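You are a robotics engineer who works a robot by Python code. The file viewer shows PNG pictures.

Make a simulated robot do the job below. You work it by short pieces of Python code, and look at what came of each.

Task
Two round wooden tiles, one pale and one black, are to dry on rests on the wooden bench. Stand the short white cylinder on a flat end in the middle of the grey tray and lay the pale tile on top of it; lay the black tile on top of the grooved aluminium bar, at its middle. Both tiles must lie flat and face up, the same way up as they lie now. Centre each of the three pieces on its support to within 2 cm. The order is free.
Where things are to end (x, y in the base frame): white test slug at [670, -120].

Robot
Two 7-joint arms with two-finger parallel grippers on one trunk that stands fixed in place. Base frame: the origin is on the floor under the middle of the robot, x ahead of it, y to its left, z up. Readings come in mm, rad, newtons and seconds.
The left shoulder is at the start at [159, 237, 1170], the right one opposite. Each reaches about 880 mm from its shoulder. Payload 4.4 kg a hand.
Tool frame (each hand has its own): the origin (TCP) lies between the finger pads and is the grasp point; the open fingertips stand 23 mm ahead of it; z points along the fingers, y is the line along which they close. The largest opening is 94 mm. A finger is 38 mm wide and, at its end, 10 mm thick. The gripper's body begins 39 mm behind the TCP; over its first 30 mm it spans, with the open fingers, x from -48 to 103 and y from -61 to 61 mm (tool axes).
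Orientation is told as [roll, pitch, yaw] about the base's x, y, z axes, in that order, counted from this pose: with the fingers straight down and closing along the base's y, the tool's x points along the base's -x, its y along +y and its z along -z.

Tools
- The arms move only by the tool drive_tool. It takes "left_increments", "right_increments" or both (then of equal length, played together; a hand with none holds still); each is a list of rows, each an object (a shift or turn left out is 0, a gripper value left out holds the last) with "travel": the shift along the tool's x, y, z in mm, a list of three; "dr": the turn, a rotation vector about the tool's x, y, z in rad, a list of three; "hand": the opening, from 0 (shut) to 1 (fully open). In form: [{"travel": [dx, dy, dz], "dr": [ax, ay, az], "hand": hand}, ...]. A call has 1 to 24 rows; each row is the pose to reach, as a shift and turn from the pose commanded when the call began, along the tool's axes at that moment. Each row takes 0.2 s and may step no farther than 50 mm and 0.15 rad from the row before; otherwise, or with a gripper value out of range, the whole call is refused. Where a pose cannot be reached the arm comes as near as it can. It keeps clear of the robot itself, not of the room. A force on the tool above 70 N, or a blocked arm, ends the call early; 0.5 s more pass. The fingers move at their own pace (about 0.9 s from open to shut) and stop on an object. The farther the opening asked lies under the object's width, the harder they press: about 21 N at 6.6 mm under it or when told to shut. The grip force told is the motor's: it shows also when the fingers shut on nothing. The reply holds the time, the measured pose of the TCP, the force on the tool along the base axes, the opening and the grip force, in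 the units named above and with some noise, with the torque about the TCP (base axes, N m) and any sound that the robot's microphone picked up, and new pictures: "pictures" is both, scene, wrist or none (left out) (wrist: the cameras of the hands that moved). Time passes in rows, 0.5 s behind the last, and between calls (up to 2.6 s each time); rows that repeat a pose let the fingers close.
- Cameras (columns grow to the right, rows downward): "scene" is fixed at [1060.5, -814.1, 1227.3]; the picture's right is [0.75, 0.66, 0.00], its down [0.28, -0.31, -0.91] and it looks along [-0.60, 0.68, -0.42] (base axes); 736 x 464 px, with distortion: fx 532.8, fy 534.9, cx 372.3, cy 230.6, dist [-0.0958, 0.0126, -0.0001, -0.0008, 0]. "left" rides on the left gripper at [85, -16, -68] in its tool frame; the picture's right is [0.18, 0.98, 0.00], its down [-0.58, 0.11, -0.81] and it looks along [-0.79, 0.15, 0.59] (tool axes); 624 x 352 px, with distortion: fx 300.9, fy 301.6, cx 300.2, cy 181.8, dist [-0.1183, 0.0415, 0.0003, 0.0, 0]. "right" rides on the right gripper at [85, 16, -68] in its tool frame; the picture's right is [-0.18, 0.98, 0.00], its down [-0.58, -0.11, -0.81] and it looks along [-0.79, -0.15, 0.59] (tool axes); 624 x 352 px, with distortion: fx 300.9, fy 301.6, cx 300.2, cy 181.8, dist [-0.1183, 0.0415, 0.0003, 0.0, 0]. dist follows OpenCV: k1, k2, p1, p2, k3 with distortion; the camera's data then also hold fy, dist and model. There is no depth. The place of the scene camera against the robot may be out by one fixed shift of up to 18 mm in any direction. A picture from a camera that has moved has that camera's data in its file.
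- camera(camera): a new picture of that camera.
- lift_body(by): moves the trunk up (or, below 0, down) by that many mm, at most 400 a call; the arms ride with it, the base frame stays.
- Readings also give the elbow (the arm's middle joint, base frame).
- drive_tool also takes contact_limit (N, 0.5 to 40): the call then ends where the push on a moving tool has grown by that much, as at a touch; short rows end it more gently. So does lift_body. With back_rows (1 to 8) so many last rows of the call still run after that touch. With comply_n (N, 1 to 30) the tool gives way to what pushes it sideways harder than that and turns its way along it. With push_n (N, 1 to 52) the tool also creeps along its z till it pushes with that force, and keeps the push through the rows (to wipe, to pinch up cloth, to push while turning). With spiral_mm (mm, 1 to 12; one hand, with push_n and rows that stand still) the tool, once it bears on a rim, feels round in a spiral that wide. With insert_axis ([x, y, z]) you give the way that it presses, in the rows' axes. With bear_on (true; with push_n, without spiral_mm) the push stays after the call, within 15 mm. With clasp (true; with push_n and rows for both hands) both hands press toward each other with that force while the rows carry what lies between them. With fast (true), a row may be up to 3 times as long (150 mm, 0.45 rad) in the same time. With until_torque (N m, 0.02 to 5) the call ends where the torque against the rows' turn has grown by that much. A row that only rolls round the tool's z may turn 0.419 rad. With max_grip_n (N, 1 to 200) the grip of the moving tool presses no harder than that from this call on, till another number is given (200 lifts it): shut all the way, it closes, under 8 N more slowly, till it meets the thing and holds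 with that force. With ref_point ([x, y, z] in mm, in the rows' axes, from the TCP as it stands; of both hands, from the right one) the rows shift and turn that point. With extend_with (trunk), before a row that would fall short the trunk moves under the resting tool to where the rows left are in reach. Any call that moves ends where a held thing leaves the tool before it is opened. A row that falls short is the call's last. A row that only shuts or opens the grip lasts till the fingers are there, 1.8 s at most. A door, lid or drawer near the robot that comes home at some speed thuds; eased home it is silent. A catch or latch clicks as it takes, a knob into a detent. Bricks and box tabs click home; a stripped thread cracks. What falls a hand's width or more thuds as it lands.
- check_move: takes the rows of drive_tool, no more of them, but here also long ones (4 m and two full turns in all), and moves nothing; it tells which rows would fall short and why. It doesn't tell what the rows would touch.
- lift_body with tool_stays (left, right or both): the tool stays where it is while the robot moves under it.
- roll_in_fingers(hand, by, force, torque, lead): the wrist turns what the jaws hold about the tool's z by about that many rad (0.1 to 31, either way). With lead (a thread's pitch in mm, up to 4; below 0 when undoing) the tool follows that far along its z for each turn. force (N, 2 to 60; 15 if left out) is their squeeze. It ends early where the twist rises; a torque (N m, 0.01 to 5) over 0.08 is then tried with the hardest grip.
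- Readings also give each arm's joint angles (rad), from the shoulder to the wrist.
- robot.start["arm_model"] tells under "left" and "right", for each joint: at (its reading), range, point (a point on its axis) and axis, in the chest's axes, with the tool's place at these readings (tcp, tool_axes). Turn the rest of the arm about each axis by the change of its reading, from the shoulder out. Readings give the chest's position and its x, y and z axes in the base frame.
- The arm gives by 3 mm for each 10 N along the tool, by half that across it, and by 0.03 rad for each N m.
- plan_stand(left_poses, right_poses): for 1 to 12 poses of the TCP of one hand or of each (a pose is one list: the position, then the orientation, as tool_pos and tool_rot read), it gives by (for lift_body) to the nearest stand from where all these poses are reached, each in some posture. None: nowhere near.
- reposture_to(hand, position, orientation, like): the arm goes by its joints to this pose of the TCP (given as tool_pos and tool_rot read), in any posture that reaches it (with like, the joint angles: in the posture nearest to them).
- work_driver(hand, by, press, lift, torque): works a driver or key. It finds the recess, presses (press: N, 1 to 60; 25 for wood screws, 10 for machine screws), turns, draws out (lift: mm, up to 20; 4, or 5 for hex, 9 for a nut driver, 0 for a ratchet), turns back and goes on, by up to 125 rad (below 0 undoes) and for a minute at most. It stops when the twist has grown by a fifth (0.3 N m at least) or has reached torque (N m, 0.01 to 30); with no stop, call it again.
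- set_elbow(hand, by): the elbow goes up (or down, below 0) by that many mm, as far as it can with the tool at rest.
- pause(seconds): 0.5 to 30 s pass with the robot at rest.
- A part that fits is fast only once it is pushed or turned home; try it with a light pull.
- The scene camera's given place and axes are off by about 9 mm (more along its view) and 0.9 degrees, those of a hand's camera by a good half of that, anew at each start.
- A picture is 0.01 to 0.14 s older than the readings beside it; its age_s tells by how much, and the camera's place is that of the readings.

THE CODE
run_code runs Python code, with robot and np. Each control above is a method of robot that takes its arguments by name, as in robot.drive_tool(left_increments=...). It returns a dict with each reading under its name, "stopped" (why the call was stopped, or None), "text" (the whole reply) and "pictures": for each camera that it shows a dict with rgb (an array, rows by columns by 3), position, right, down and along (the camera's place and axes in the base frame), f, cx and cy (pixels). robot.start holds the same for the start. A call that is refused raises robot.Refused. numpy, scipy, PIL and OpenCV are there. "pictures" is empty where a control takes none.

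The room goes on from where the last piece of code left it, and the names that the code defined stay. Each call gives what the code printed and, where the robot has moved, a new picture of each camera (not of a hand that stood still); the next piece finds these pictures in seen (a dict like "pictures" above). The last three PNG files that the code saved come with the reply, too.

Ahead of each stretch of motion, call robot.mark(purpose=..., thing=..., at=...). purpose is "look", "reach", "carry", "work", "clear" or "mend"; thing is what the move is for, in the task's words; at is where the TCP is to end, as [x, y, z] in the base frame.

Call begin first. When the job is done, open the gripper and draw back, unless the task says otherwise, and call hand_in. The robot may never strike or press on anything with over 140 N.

Request:
begin()

```text
The code runs in /workdir/runs/start0.
clock: 0.0
left_tool_pos: [453.9, 66.2, 1087.7]
left_tool_rot: [-0.001, 0.0, -0.001]
left_contact_force: [-0.3, -0.5, -0.2]
left_ft_torque: [0.01, 0.01, 0.01]
left_finger_gap: 94.1
left_finger_force: 0.1
left_joint angles: [1.782, 0.951, -1.051, 2.309, 1.777, -1.681, 1.77]
left_elbow: [488.1, 410.9, 1207.6]
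right_tool_pos: [442.3, -417.4, 1021.7]
right_tool_rot: [-0.001, 0.0, -0.002]
right_contact_force: [-0.1, 0.3, -0.7]
right_ft_torque: [0.02, -0.04, -0.01]
right_finger_gap: 93.7
right_finger_force: 0.1
right_joint angles: [-0.031, 1.587, 0.438, 2.283, 1.642, -1.627, 0.712]
right_elbow: [158.6, -618.1, 1162.7]
trunk travel left (down, up): [-166.0, 222.0]
chest position: [111.9, 0.7, 1158.6]
chest axes: [[0.9491, -0.0002, -0.3149], [0.0002, 1.0, 0.0], [0.3149, -0.0001, 0.9491]]
at 0 s; pictures: scene, right, left
```

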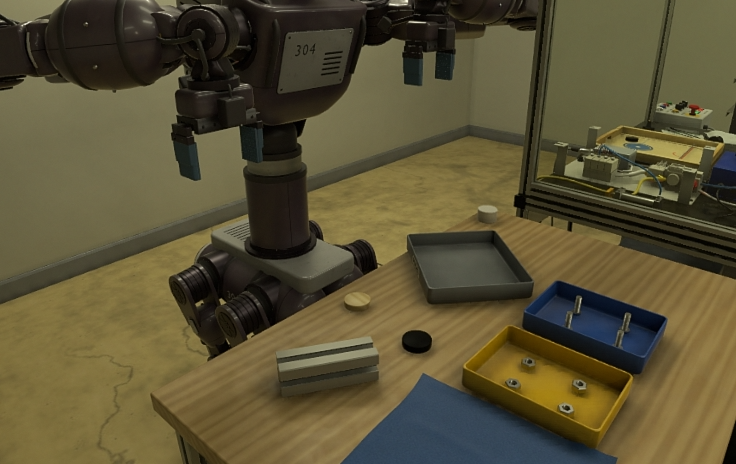

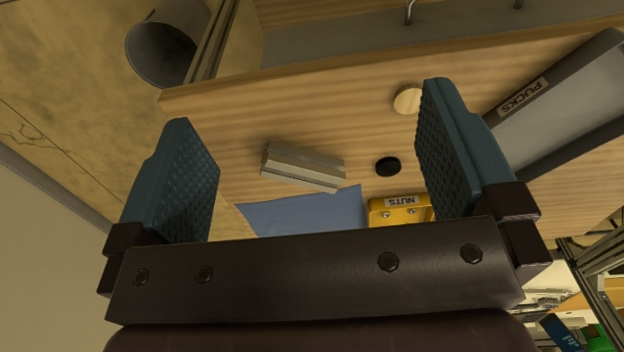

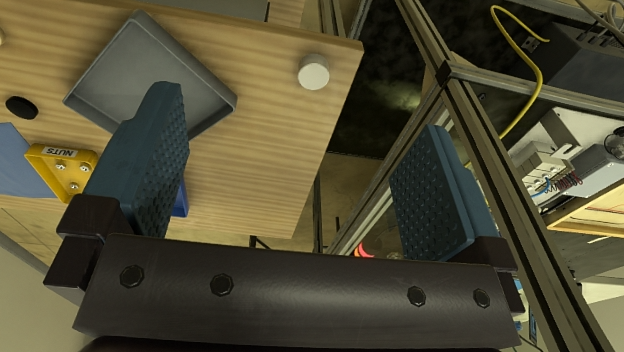

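```python
import numpy as np, cv2
from PIL import Image
S=robot.start
print(S.keys())
for k,p in S['pictures'].items():
    print(k,{a:(b if a!='rgb' else b.shape) for a,b in p.items()})
    im=Image.fromarray(p['rgb']); im=im.resize((im.width*2,im.height*2),Image.BICUBIC); im.save(f'{k}0.png')
print(S['arm_model'])
```

```text
dict_keys(['stopped', 'text', 'clock', 'left_tool_pos', 'left_tool_rot', 'left_contact_force', 'left_ft_torque', 'left_finger_gap', 'left_finger_force', 'left_joint angles', 'left_elbow', 'right_tool_pos', 'right_tool_rot', 'right_contact_force', 'right_ft_torque', 'right_finger_gap', 'right_finger_force', 'right_joint angles', 'right_elbow', 'trunk travel left (down, up)', 'chest position', 'chest axes', 'pictures', 'arm_model'])
scene {'position': array([1060.5, -814.1, 1227.3]), 'right': array([0.7469, 0.6649, 0.    ]), 'down': array([ 0.2771, -0.3113, -0.909 ]), 'along': array([-0.6044,  0.679 , -0.4168]), 'f': 532.8, 'cx': 372.3, 'cy': 230.6, 'fy': 534.9, 'dist': array([-0.0958,  0.0126, -0.0001, -0.0008,  0.    ]), 'model': 'radial', 'age_s': 0.041, 'rgb': (464, 736, 3)}
right {'position': array([ 356. , -401.4, 1089.6]), 'right': array([ 0.1851,  0.9827, -0.0015]), 'down': array([ 0.5822, -0.1084,  0.8058]), 'along': array([ 0.7918, -0.1501, -0.5921]), 'f': 300.9, 'cx': 300.2, 'cy': 181.8, 'fy': 301.6, 'dist': array([-0.1183,  0.0415,  0.0003,  0.    ,  0.    ]), 'model': 'radial', 'age_s': 0.022, 'rgb': (352, 624, 3)}
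left {'position': array([ 369. ,   50.1, 1155.7]), 'right': array([-1.835e-01,  9.830e-01,  5.000e-04]), 'down': array([0.581 , 0.1081, 0.8068]), 'along': array([ 0.793 ,  0.1483, -0.5909]), 'f': 300.9, 'cx': 300.2, 'cy': 181.8, 'fy': 301.6, 'dist': array([-0.1183,  0.0415,  0.0003,  0.    ,  0.    ]), 'model': 'radial', 'age_s': 0.027, 'rgb': (352, 624, 3)}
{'left': {'at': [1.78181, 0.95138, -1.05016, 2.30959, 1.77692, -1.68058, 1.76976], 'range': [[-1.15192, 2.96706], [-0.40143, 2.56563], [-2.56563, 2.56563], [0.03491, 2.51327], [-2.86234, 2.86234], [-2.00713, 2.00713], [-3.00197, 3.00197]], 'point': [[20.0, 170.8, 0.0], [41.4, 237.0, 25.2], [128.7, 296.5, 63.2], [345.5, 408.9, 163.5], [348.1, 295.7, 184.0], [296.3, 66.7, 194.0], [313.6, 66.7, 141.8]], 'axis': [[0.0, -0.9553, -0.2955], [-0.2094, -0.289, 0.9342], [-0.7777, -0.5299, -0.3383], [0.4766, -0.146, -0.8669], [0.2205, 0.9745, -0.0428], [-0.9305, 0.197, -0.3087], [-0.3147, 0.0005, 0.9492]], 'slides': [False, False, False, False, False, False, False], 'tcp': [347.3, 66.6, 40.3], 'tool_axes': [[-0.9492, -0.0006, -0.3147], [-0.0004, 1.0, -0.0007], [0.3147, -0.0005, -0.9492]]}, 'right': {'at': [-0.03072, 1.58598, 0.43825, 2.28289, 1.64166, -1.627, 0.71244], 'range': [[-1.15192, 2.96706], [-0.40143, 2.56563], [-2.56563, 2.56563], [0.03491, 2.51327], [-2.86234, 2.86234], [-2.00713, 2.00713], [-3.00197, 3.00197]], 'point': [[20.0, -170.8, 0.0], [19.3, -244.8, 0.0], [18.4, -357.1, 1.7], [45.2, -619.2, 18.4], [141.4, -571.1, 59.1], [306.0, -417.9, 127.5], [323.3, -417.9, 75.3]], 'axis': [[0.0, -0.9553, 0.2955], [-0.9995, 0.0091, 0.0293], [-0.0086, -0.9998, 0.0153], [-0.3976, 0.0175, 0.9174], [0.7002, 0.652, 0.291], [0.6197, -0.7574, 0.2059], [0.3147, -0.0005, -0.9492]], 'slides': [False, False, False, False, False, False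, False], 'tcp': [356.9, -417.9, -26.2], 'tool_axes': [[-0.9492, 0.001, -0.3147], [0.0011, 1.0, -0.0001], [0.3147, -0.0005, -0.9492]]}}
at 0 s; pictures: scene0.png, right0.png, left0.png
```

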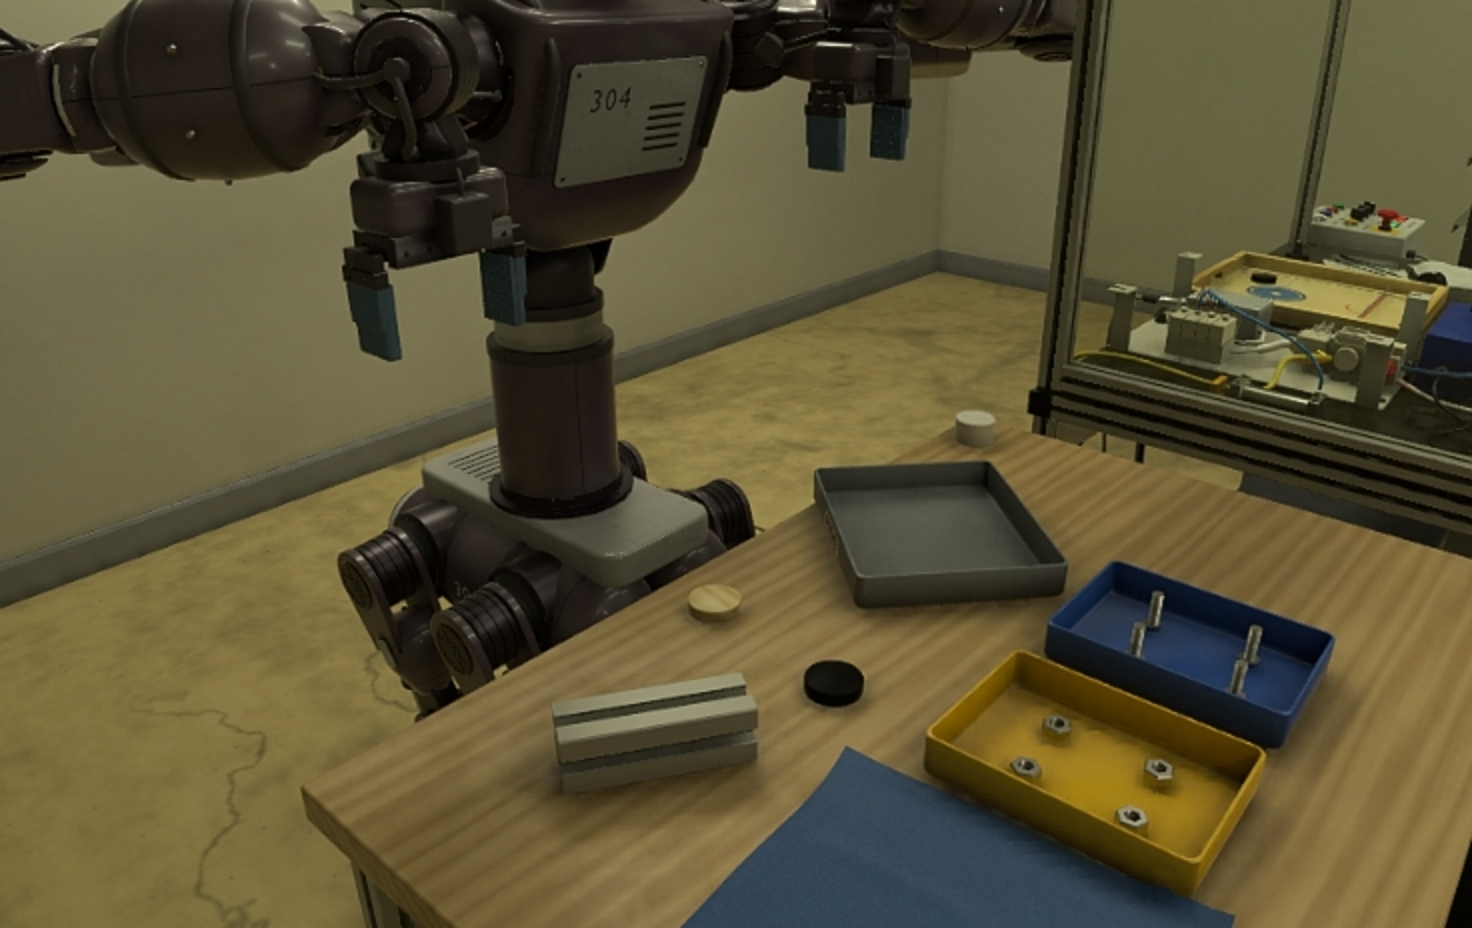

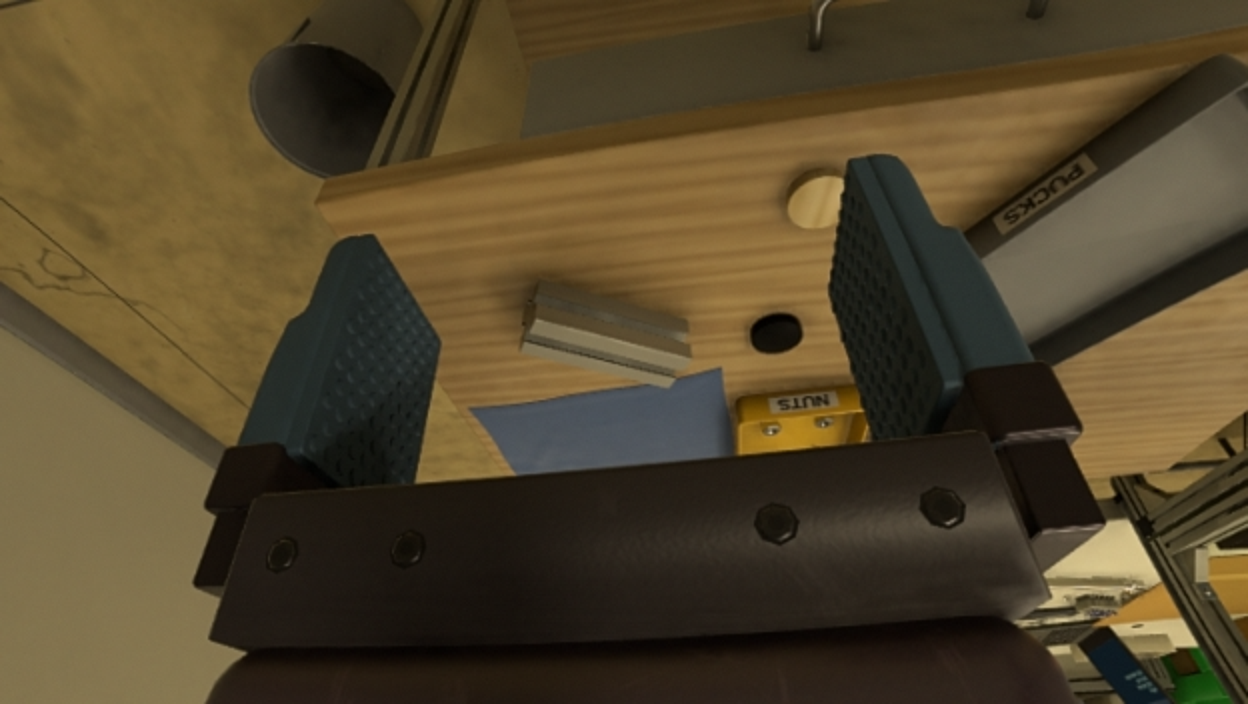

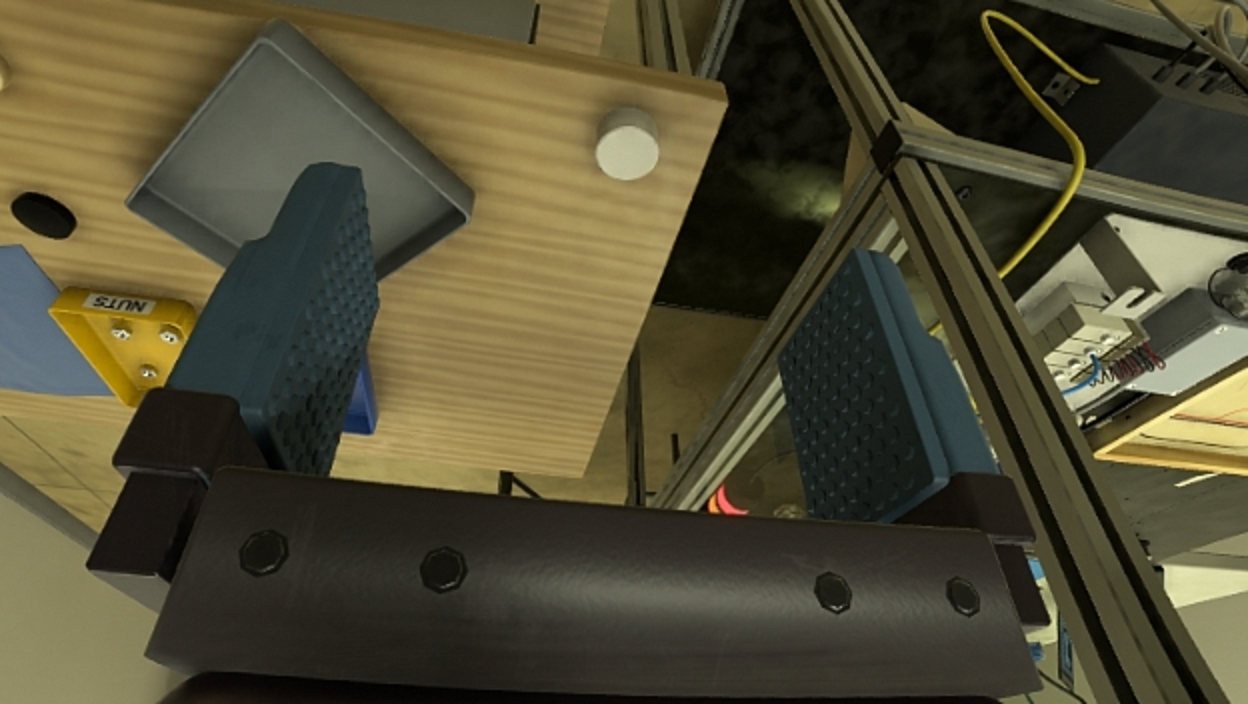

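```python
from PIL import ImageDraw
def Kof(p): return np.array([[p['f'],0,p['cx']],[0,p.get('fy',p['f']),p['cy']],[0,0,1]])
def Rof(p): return np.array([p['right'],p['down'],p['along']],float)
def ray(p,uv):
    n=cv2.undistortPointsIter(np.array([[uv]],float),Kof(p),np.array(p['dist'],float),None,None,(3,100,1e-9))[0,0]
    d=Rof(p).T@np.array([n[0],n[1],1]); return np.array(p['position'],float),d/np.linalg.norm(d)
def onz(p,uv,z):
    o,d=ray(p,uv); return o+d*(z-o[2])/d[2]
def proj(p,X):
    X=np.atleast_2d(np.array(X,float)); c=(X-p['position'])@Rof(p).T
    return cv2.projectPoints(c,np.zeros(3),np.zeros(3),Kof(p),np.array(p['dist'],float))[0][:,0]
def tri(obs):
    A=np.zeros((3,3));b=np.zeros(3);rs=[]
    for p,uv in obs:
        o,d=ray(p,uv);M=np.eye(3)-np.outer(d,d);A+=M;b+=M@o;rs.append((o,M))
    X=np.linalg.solve(A,b);return X,[round(float(np.linalg.norm(M@(X-o))),1) for o,M in rs]
def crop(p,box,s=6,name=None,pts=None,gamma=1.0,step=10):
    x0,y0,x1,y1=box
    a=p['rgb']
    if gamma!=1: a=(255*(a/255.)**gamma).astype(np.uint8)
    im=Image.fromarray(a).crop(box).resize(((x1-x0)*s,(y1-y0)*s),Image.BICUBIC)
    d=ImageDraw.Draw(im)
    for x in range((x0+step-1)//step*step,x1,step):
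        X=(x-x0+.5)*s; d.line([X,0,X,8],fill=(255,0,0)); d.text((X+2,8),str(x),fill=(255,255,255))
    for y in range((y0+step-1)//step*step,y1,step):
        Y=(y-y0+.5)*s; d.line([0,Y,8,Y],fill=(255,0,0)); d.text((10,Y-5),str(y),fill=(255,255,255))
    if pts is not None:
        for u,v in pts:
            X=(u-x0+.5)*s;Y=(v-y0+.5)*s; d.ellipse([X-1.2,Y-1.2,X+1.2,Y+1.2],fill=(255,0,0))
    if name: im.save(name)
    return im
P0=S['pictures']
crop(P0['scene'],(260,280,450,410),7,'a.png',gamma=.8)
crop(P0['scene'],(390,190,550,315),8,'b.png',gamma=.8)
crop(P0['right'],(240,70,440,205),7,'c.png',gamma=.8)
```

```text
at 0 s; pictures: a.png, b.png, c.png
```

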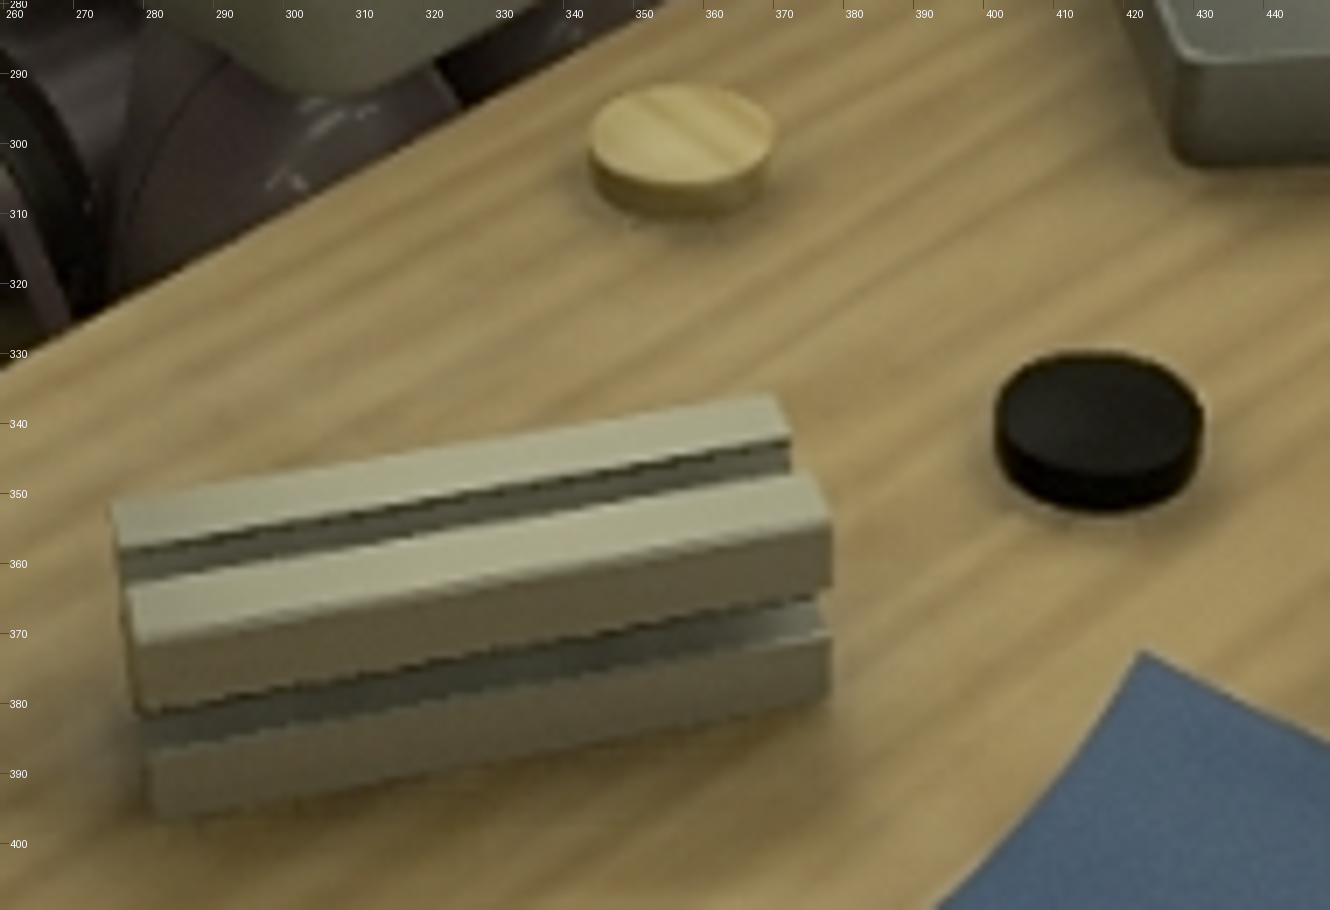

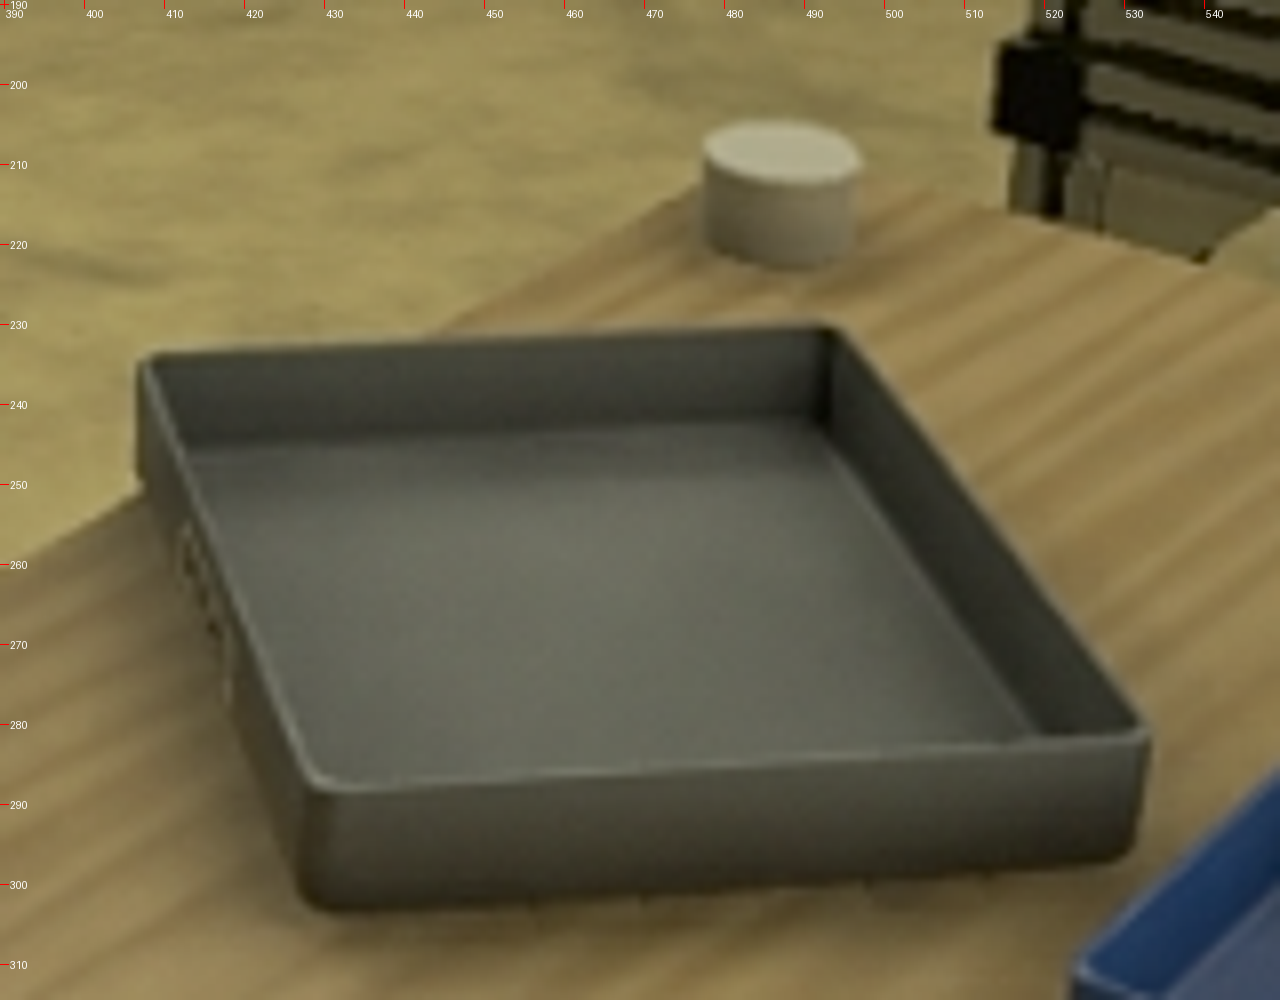

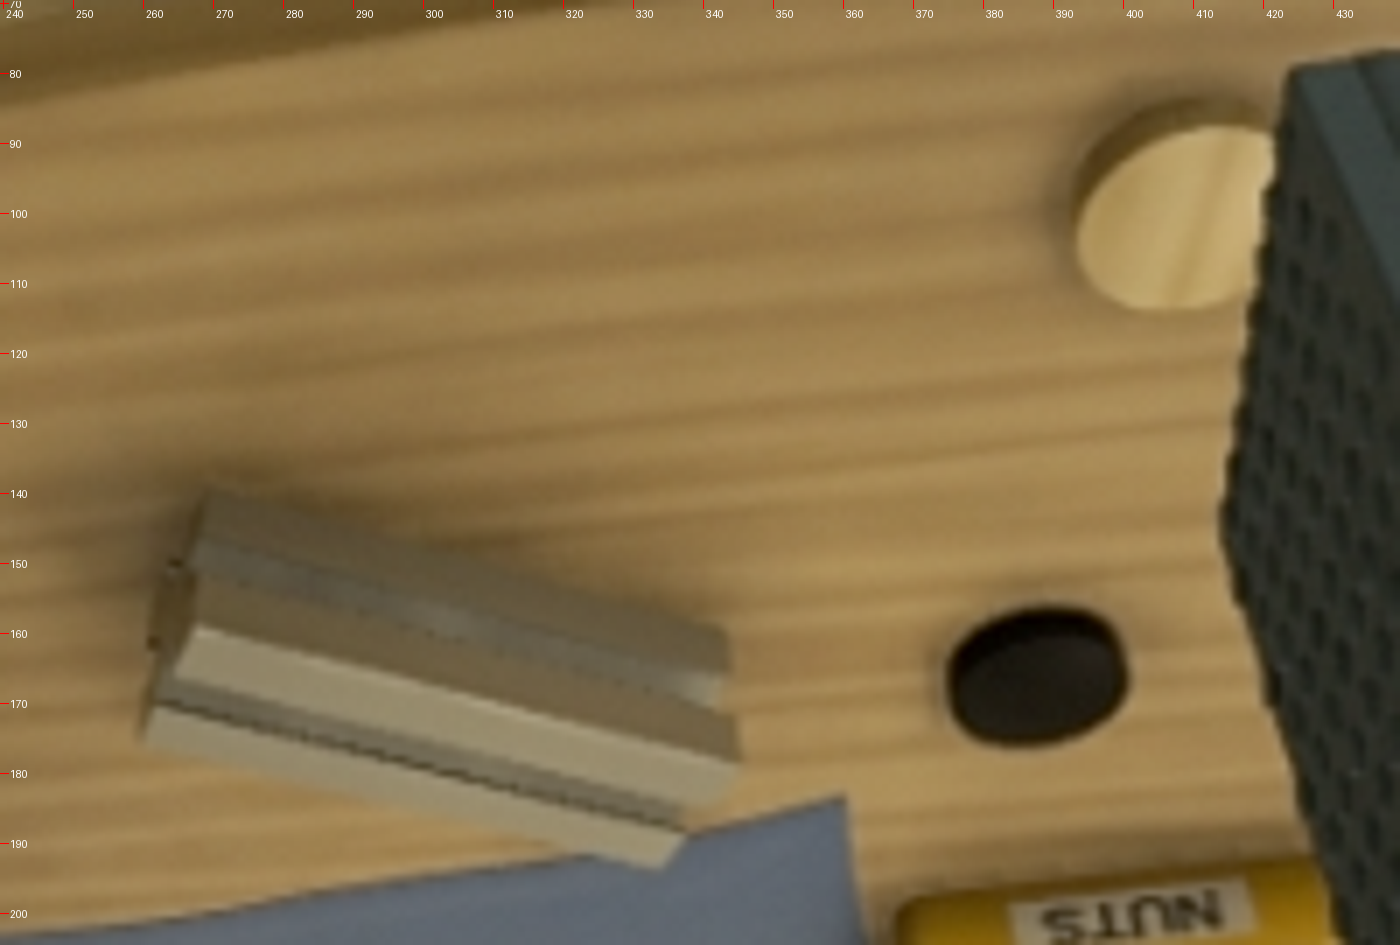

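```python
crop(P0['left'],(0,0,250,170),6,'a.png',gamma=.8)
crop(P0['left'],(270,20,380,110),10,'b.png',gamma=.8)
sc,L,Rr=P0['scene'],P0['left'],P0['right']
def px(box,s,X,Y): return (box[0]+X/s-.5, box[1]+Y/s-.5)
A=(260,280);B=(390,190);C=(240,70)
obs={
'pale':[(sc,px(A,7,681,133)),(Rr,(409,100))],
'black':[(sc,px(A,7,1099,413)),(Rr,px(C,7,1038,689)),(L,(21,108))],
'cyl':[(sc,px(B,8,782,151)),(L,(313.3,76))],
'bar1':[(sc,px(A,7,110,501)),(Rr,px(C,7,197,624))],
'bar2':[(sc,px(A,7,771,393)),(Rr,px(C,7,743,765))],
'bar3':[(sc,px(A,7,832,520)),(Rr,px(C,7,661,872))],
'bar4':[(sc,px(A,7,137,646)),(Rr,px(C,7,143,741))],
'cloth':[(sc,px(A,7,1143,650)),(Rr,px(C,7,845,794)),(L,(10.5,122))],
'tablecorner':[(sc,(151,394)),(Rr,(157.5,102))],
}
for k,o in obs.items(): print(k,*tri(o))
```

```text
pale [ 594.11650555 -320.63521917  807.92333101] [3.6, 3.6]
black [ 723.97108343 -336.07554324  804.2605996 ] [7.7, 1.9, 7.2]
cyl [576.00184206  99.89591925 822.86430866] [12.4, 12.4]
bar1 [ 635.03495256 -502.48986962  835.25140822] [5.6, 5.6]
bar2 [ 696.23878744 -404.80984041  835.49503081] [4.2, 4.2]
bar3 [ 729.06670326 -425.0877329   836.55093922] [4.9, 4.9]
bar4 [ 667.65116194 -523.08113279  834.76413636] [5.9, 5.9]
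cloth [ 766.34965981 -378.44637412  797.2320059 ] [7.6, 1.1, 7.0]
tablecorner [ 550.52076918 -626.09457229  794.92850127] [6.0, 6.0]
at 0 s; pictures: a.png, b.png
```

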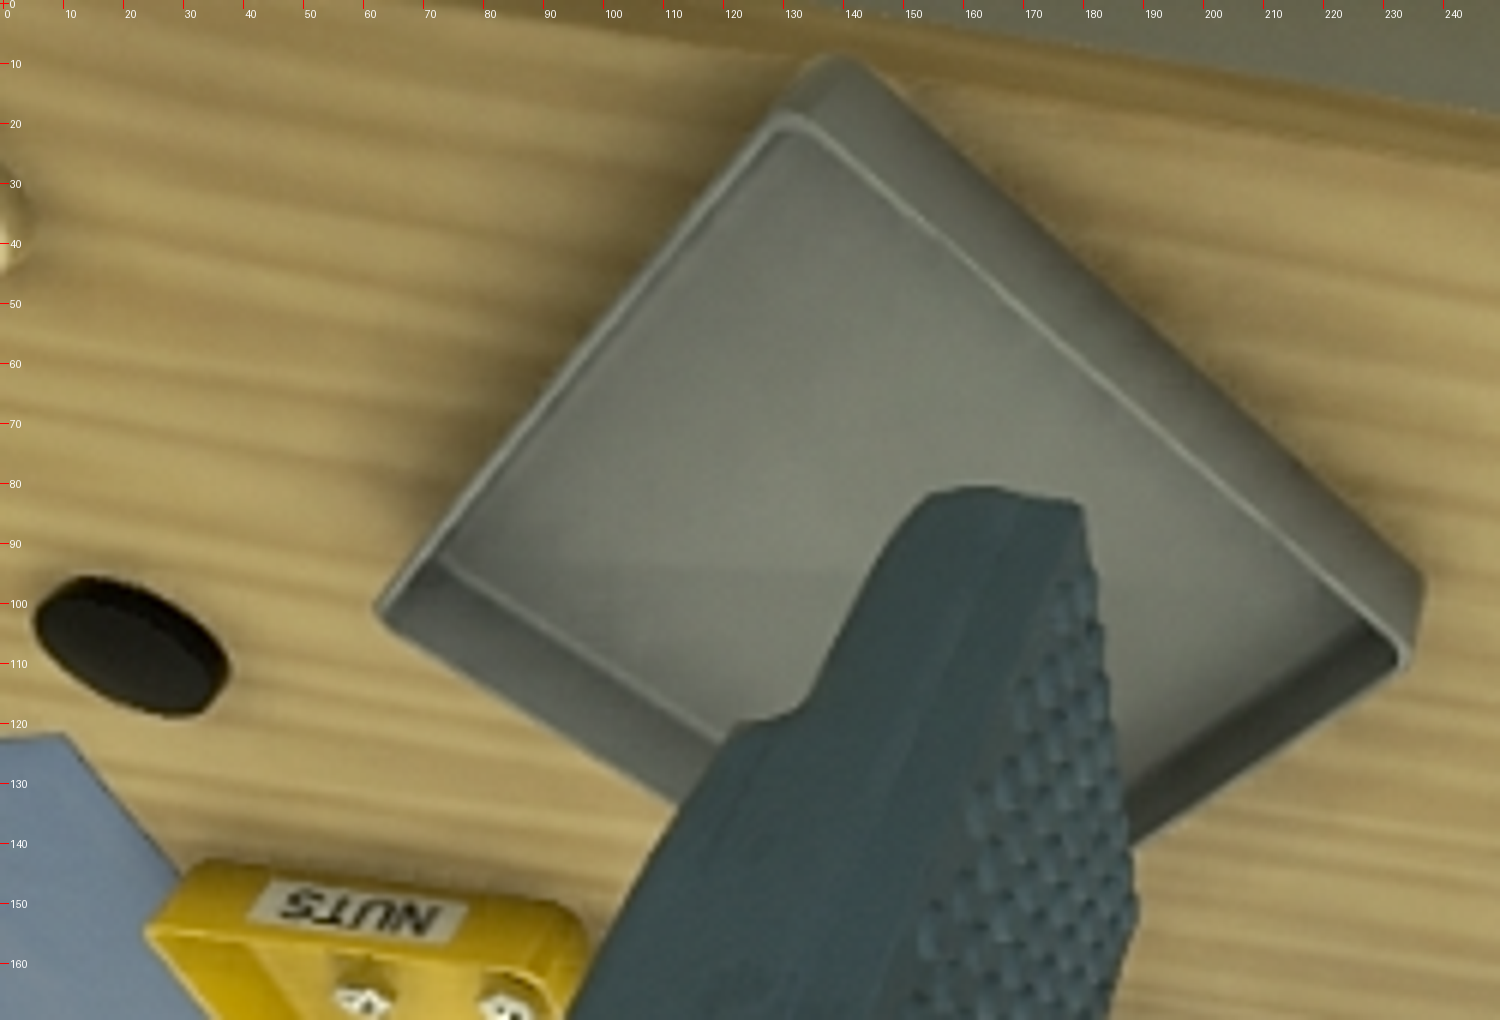

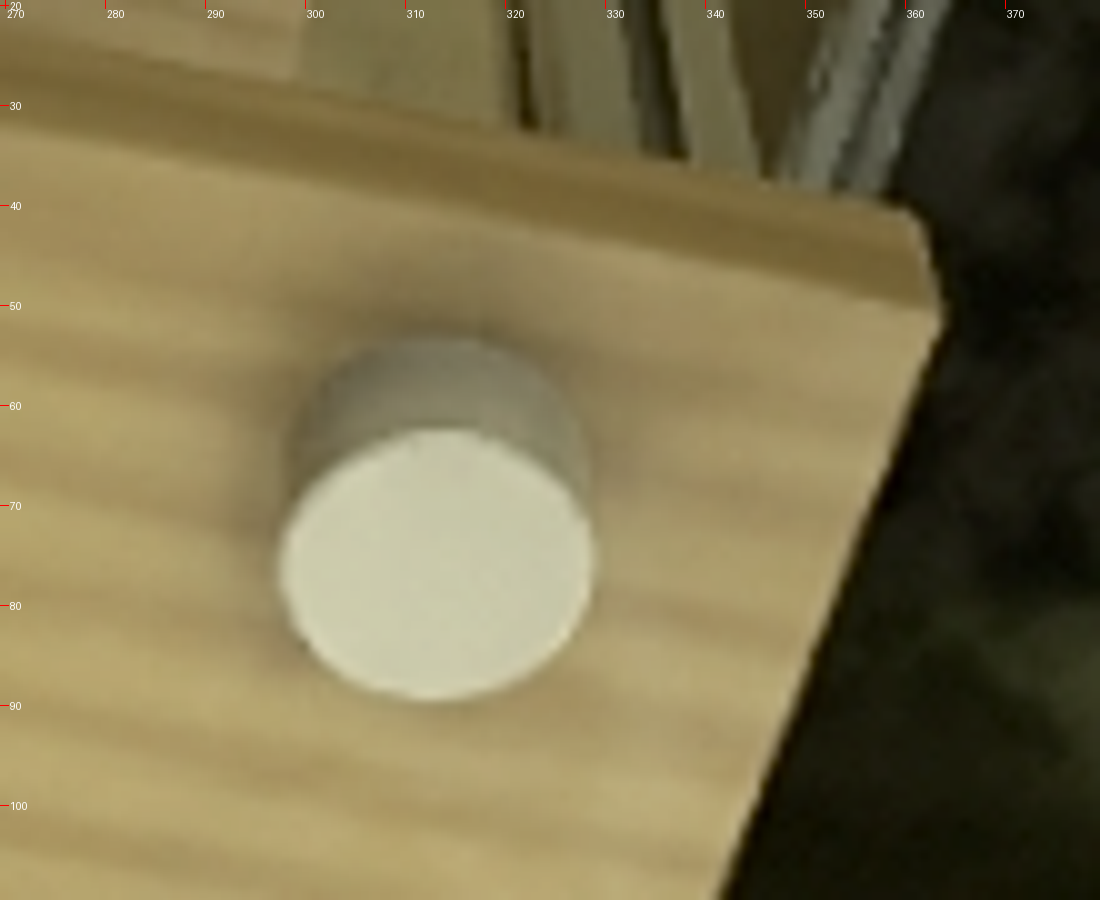

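```python
from scipy.spatial.transform import Rotation as Rot
R0=np.diag([-1.,1,-1])
def Rtool(rpy): return Rot.from_euler('xyz',rpy).as_matrix()@R0
def tips(pos,rpy,gap):
    R=Rtool(rpy);out=[]
    for sy in(-1,1):
        for yy in (gap/2,gap/2+10):
            for xx in(-19,19):
                out.append(np.array(pos)+R@np.array([xx,sy*yy,23]))
    return np.array(out)
tr=tips(S['right_tool_pos'],S['right_tool_rot'],94);tl=tips(S['left_tool_pos'],S['left_tool_rot'],94)
crop(sc,(160,100,280,195),10,'a.png',pts=proj(sc,tr),gamma=.7)
crop(sc,(390,35,470,100),14,'b.png',pts=proj(sc,tl),gamma=.7)
a=crop(Rr,(100,50,560,260),3,None,pts=proj(Rr,tr),gamma=.7,step=20)
b=crop(L,(60,50,520,260),3,None,pts=proj(L,tl),gamma=.7,step=20)
c=Image.new('RGB',(a.width,a.height*2));c.paste(a,(0,0));c.paste(b,(0,a.height));c.save('c.png')
print(tr,proj(sc,tr),tl,proj(sc,tl),proj(Rr,tr),proj(L,tl))
```

```text
[[ 461.20591611 -464.46088242  998.74701149]
 [ 423.20599211 -464.38488248  998.74701149]
 [ 461.18591613 -474.46085742  998.75701149]
 [ 423.18599213 -474.38485748  998.75701149]
 [ 461.39391589 -370.46111742  998.65301151]
 [ 423.39399189 -370.38511748  998.65301151]
 [ 461.41391587 -360.46114242  998.64301151]
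 [ 423.41399187 -360.38514248  998.64301151]] [[208.85237023 179.38932873]
 [193.60644443 173.35379393]
 [202.24186138 181.3032851 ]
 [187.09823631 175.1519713 ]
 [265.71298655 163.05464215]
 [249.8055694  157.96151025]
 [271.2435208  161.47804241]
 [255.29297221 156.47147106]] [[ 472.85296753   19.15804702 1064.74701149]
 [ 434.85298653   19.19604701 1064.74701149]
 [ 472.84296754    9.15805702 1064.75701149]
 [ 434.84298654    9.19605701 1064.75701149]
 [ 472.94696747  113.15795302 1064.65301151]
 [ 434.94698647  113.19595301 1064.65301151]
 [ 472.95696746  123.15794302 1064.64301151]
 [ 434.95698646  123.19594301 1064.64301151]] [[433.75739529  83.3978312 ]
 [417.57663463  81.15588984]
 [430.61477301  84.02536596]
 [414.39050475  81.75870787]
 [461.23437008  77.95095029]
 [445.49095687  75.91716761]
 [463.95363488  77.41579798]
 [448.25905047  75.4018599 ]] [[214.08010588 171.36884993]
 [176.03213275 113.04464331]
 [195.62181573 173.69274741]
 [154.11557915 117.03388715]
 [411.73950773 147.68470458]
 [422.46837652  75.42731391]
 [434.1902545  145.1290911 ]
 [451.04001175  71.87116184]] [[188.90114471 144.89644945]
 [178.3026671   71.280539  ]
 [166.24789774 142.30630343]
 [149.4036981   67.64819183]
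 [387.89814378 168.99788642]
 [426.70535969 109.8230786 ]
 [406.42499047 171.36902822]
 [448.70268315 113.9119362 ]]
at 0 s; pictures: a.png, b.png, c.png
```

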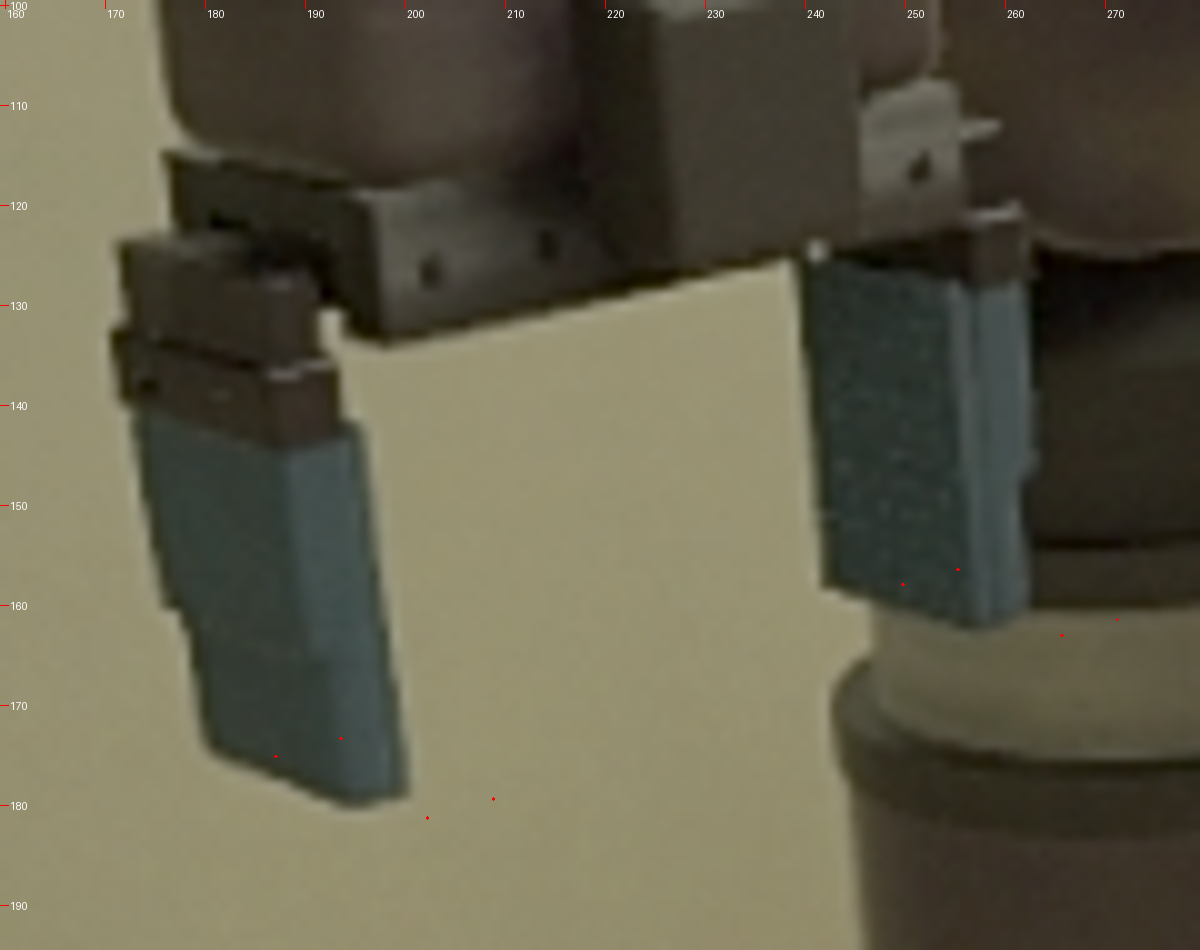

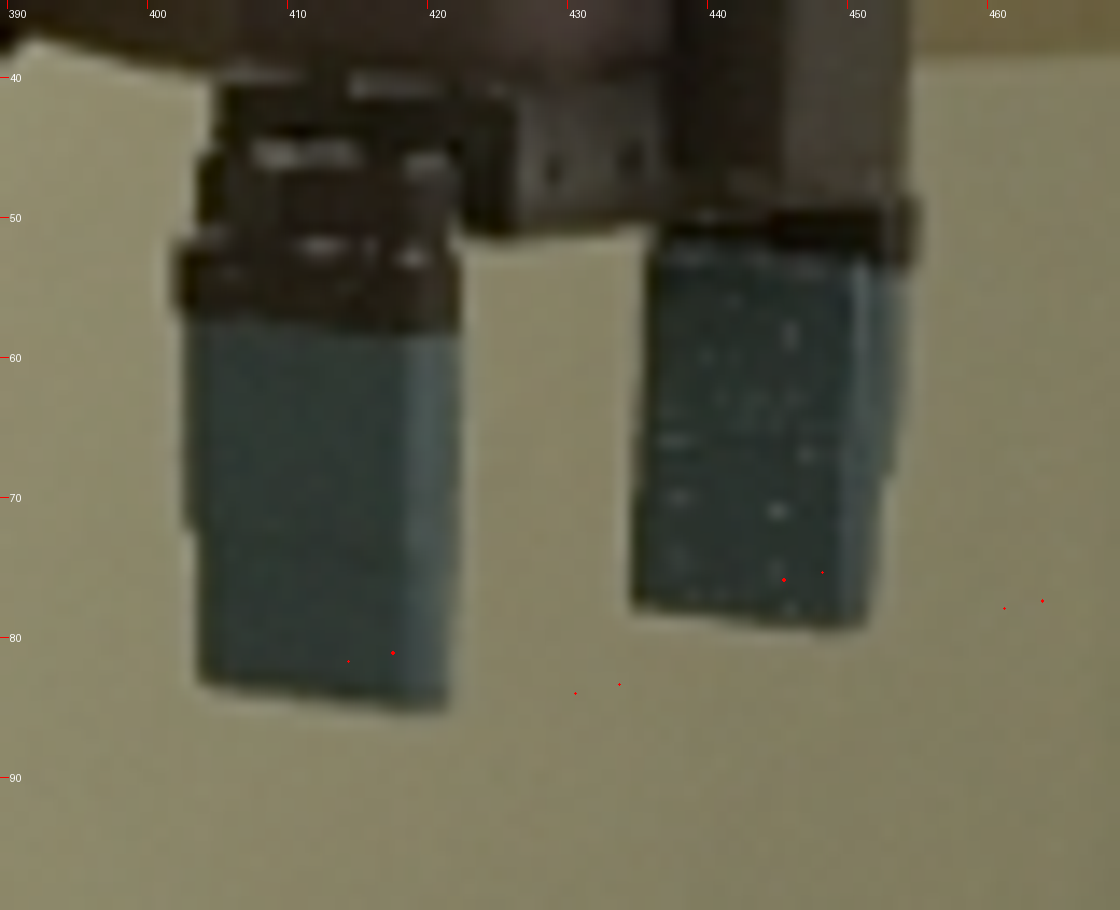

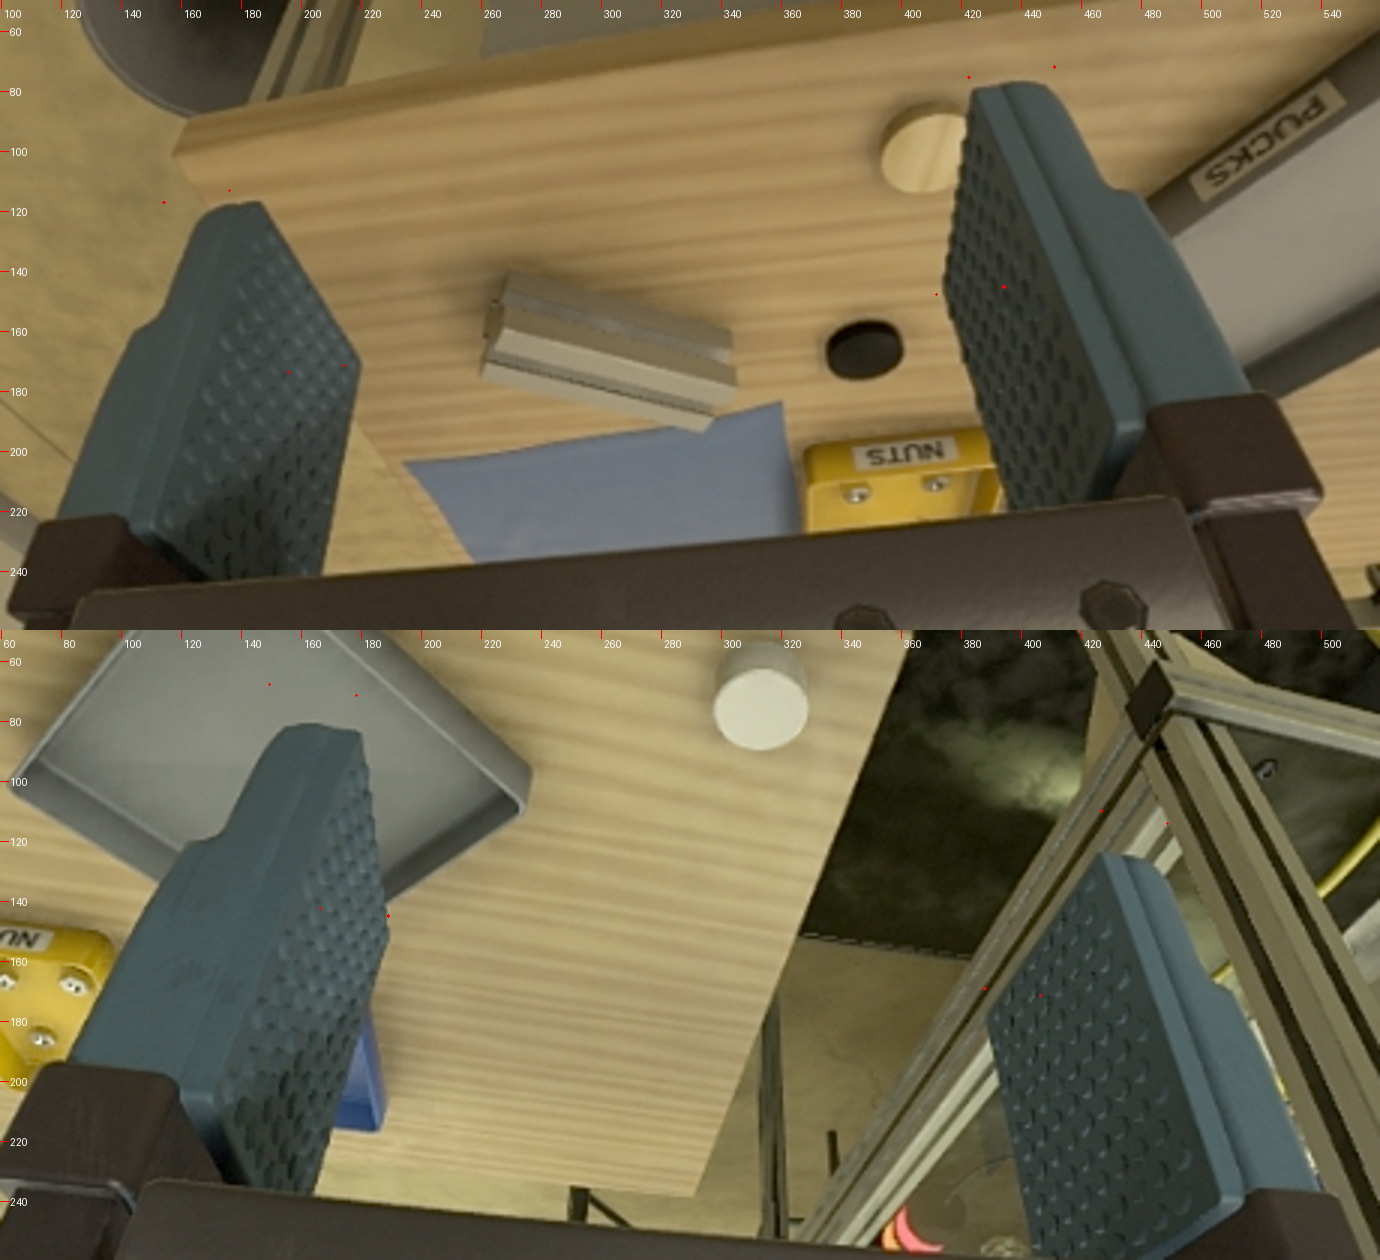

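```python
from scipy.optimize import least_squares
def corr(p,c):
    q=dict(p);R=Rof(p);u,s,vt=np.linalg.svd(R);R=u@vt
    q['position']=np.array(p['position'],float)+R.T@c[:3]
    Rn=Rot.from_rotvec(c[3:6]).as_matrix()@R
    q['right'],q['down'],q['along']=Rn;return q
poseS={h:(np.array(S[h+'_tool_pos']),Rtool(S[h+'_tool_rot'])) for h in('left','right')}
print({h:(poseS[h][1].T@(P0[h]['position']-poseS[h][0]), Rof(P0[h])@poseS[h][1]) for h in poseS})
a=crop(Rr,(90,200,560,330),3,None,gamma=.6,step=20)
b=crop(L,(60,220,530,350),3,None,gamma=.6,step=20)
c=Image.new('RGB',(a.width,a.height*2));c.paste(a,(0,0));c.paste(b,(0,a.height));c.save('c.png')
crop(Rr,(470,10,624,200),7,'a.png',gamma=.7)
crop(sc,(450,270,680,460),6,'b.png',gamma=.7)
```

```text
{'left': (array([ 84.88385755, -16.25288383, -67.98378111]), array([[ 0.18448291,  0.98281502, -0.00148282],
       [-0.58089161,  0.10787409, -0.80690828],
       [-0.7928513 ,  0.14968375,  0.59075061]])), 'right': (array([ 86.33182738,  15.75946021, -67.91579342]), array([[-1.83134231e-01,  9.83069243e-01,  5.16931179e-04],
       [-5.82415635e-01, -1.08041130e-01, -8.05692362e-01],
       [-7.92098616e-01, -1.47923927e-01,  5.92248220e-01]]))}
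at 0 s; pictures: c.png, a.png, b.png
```

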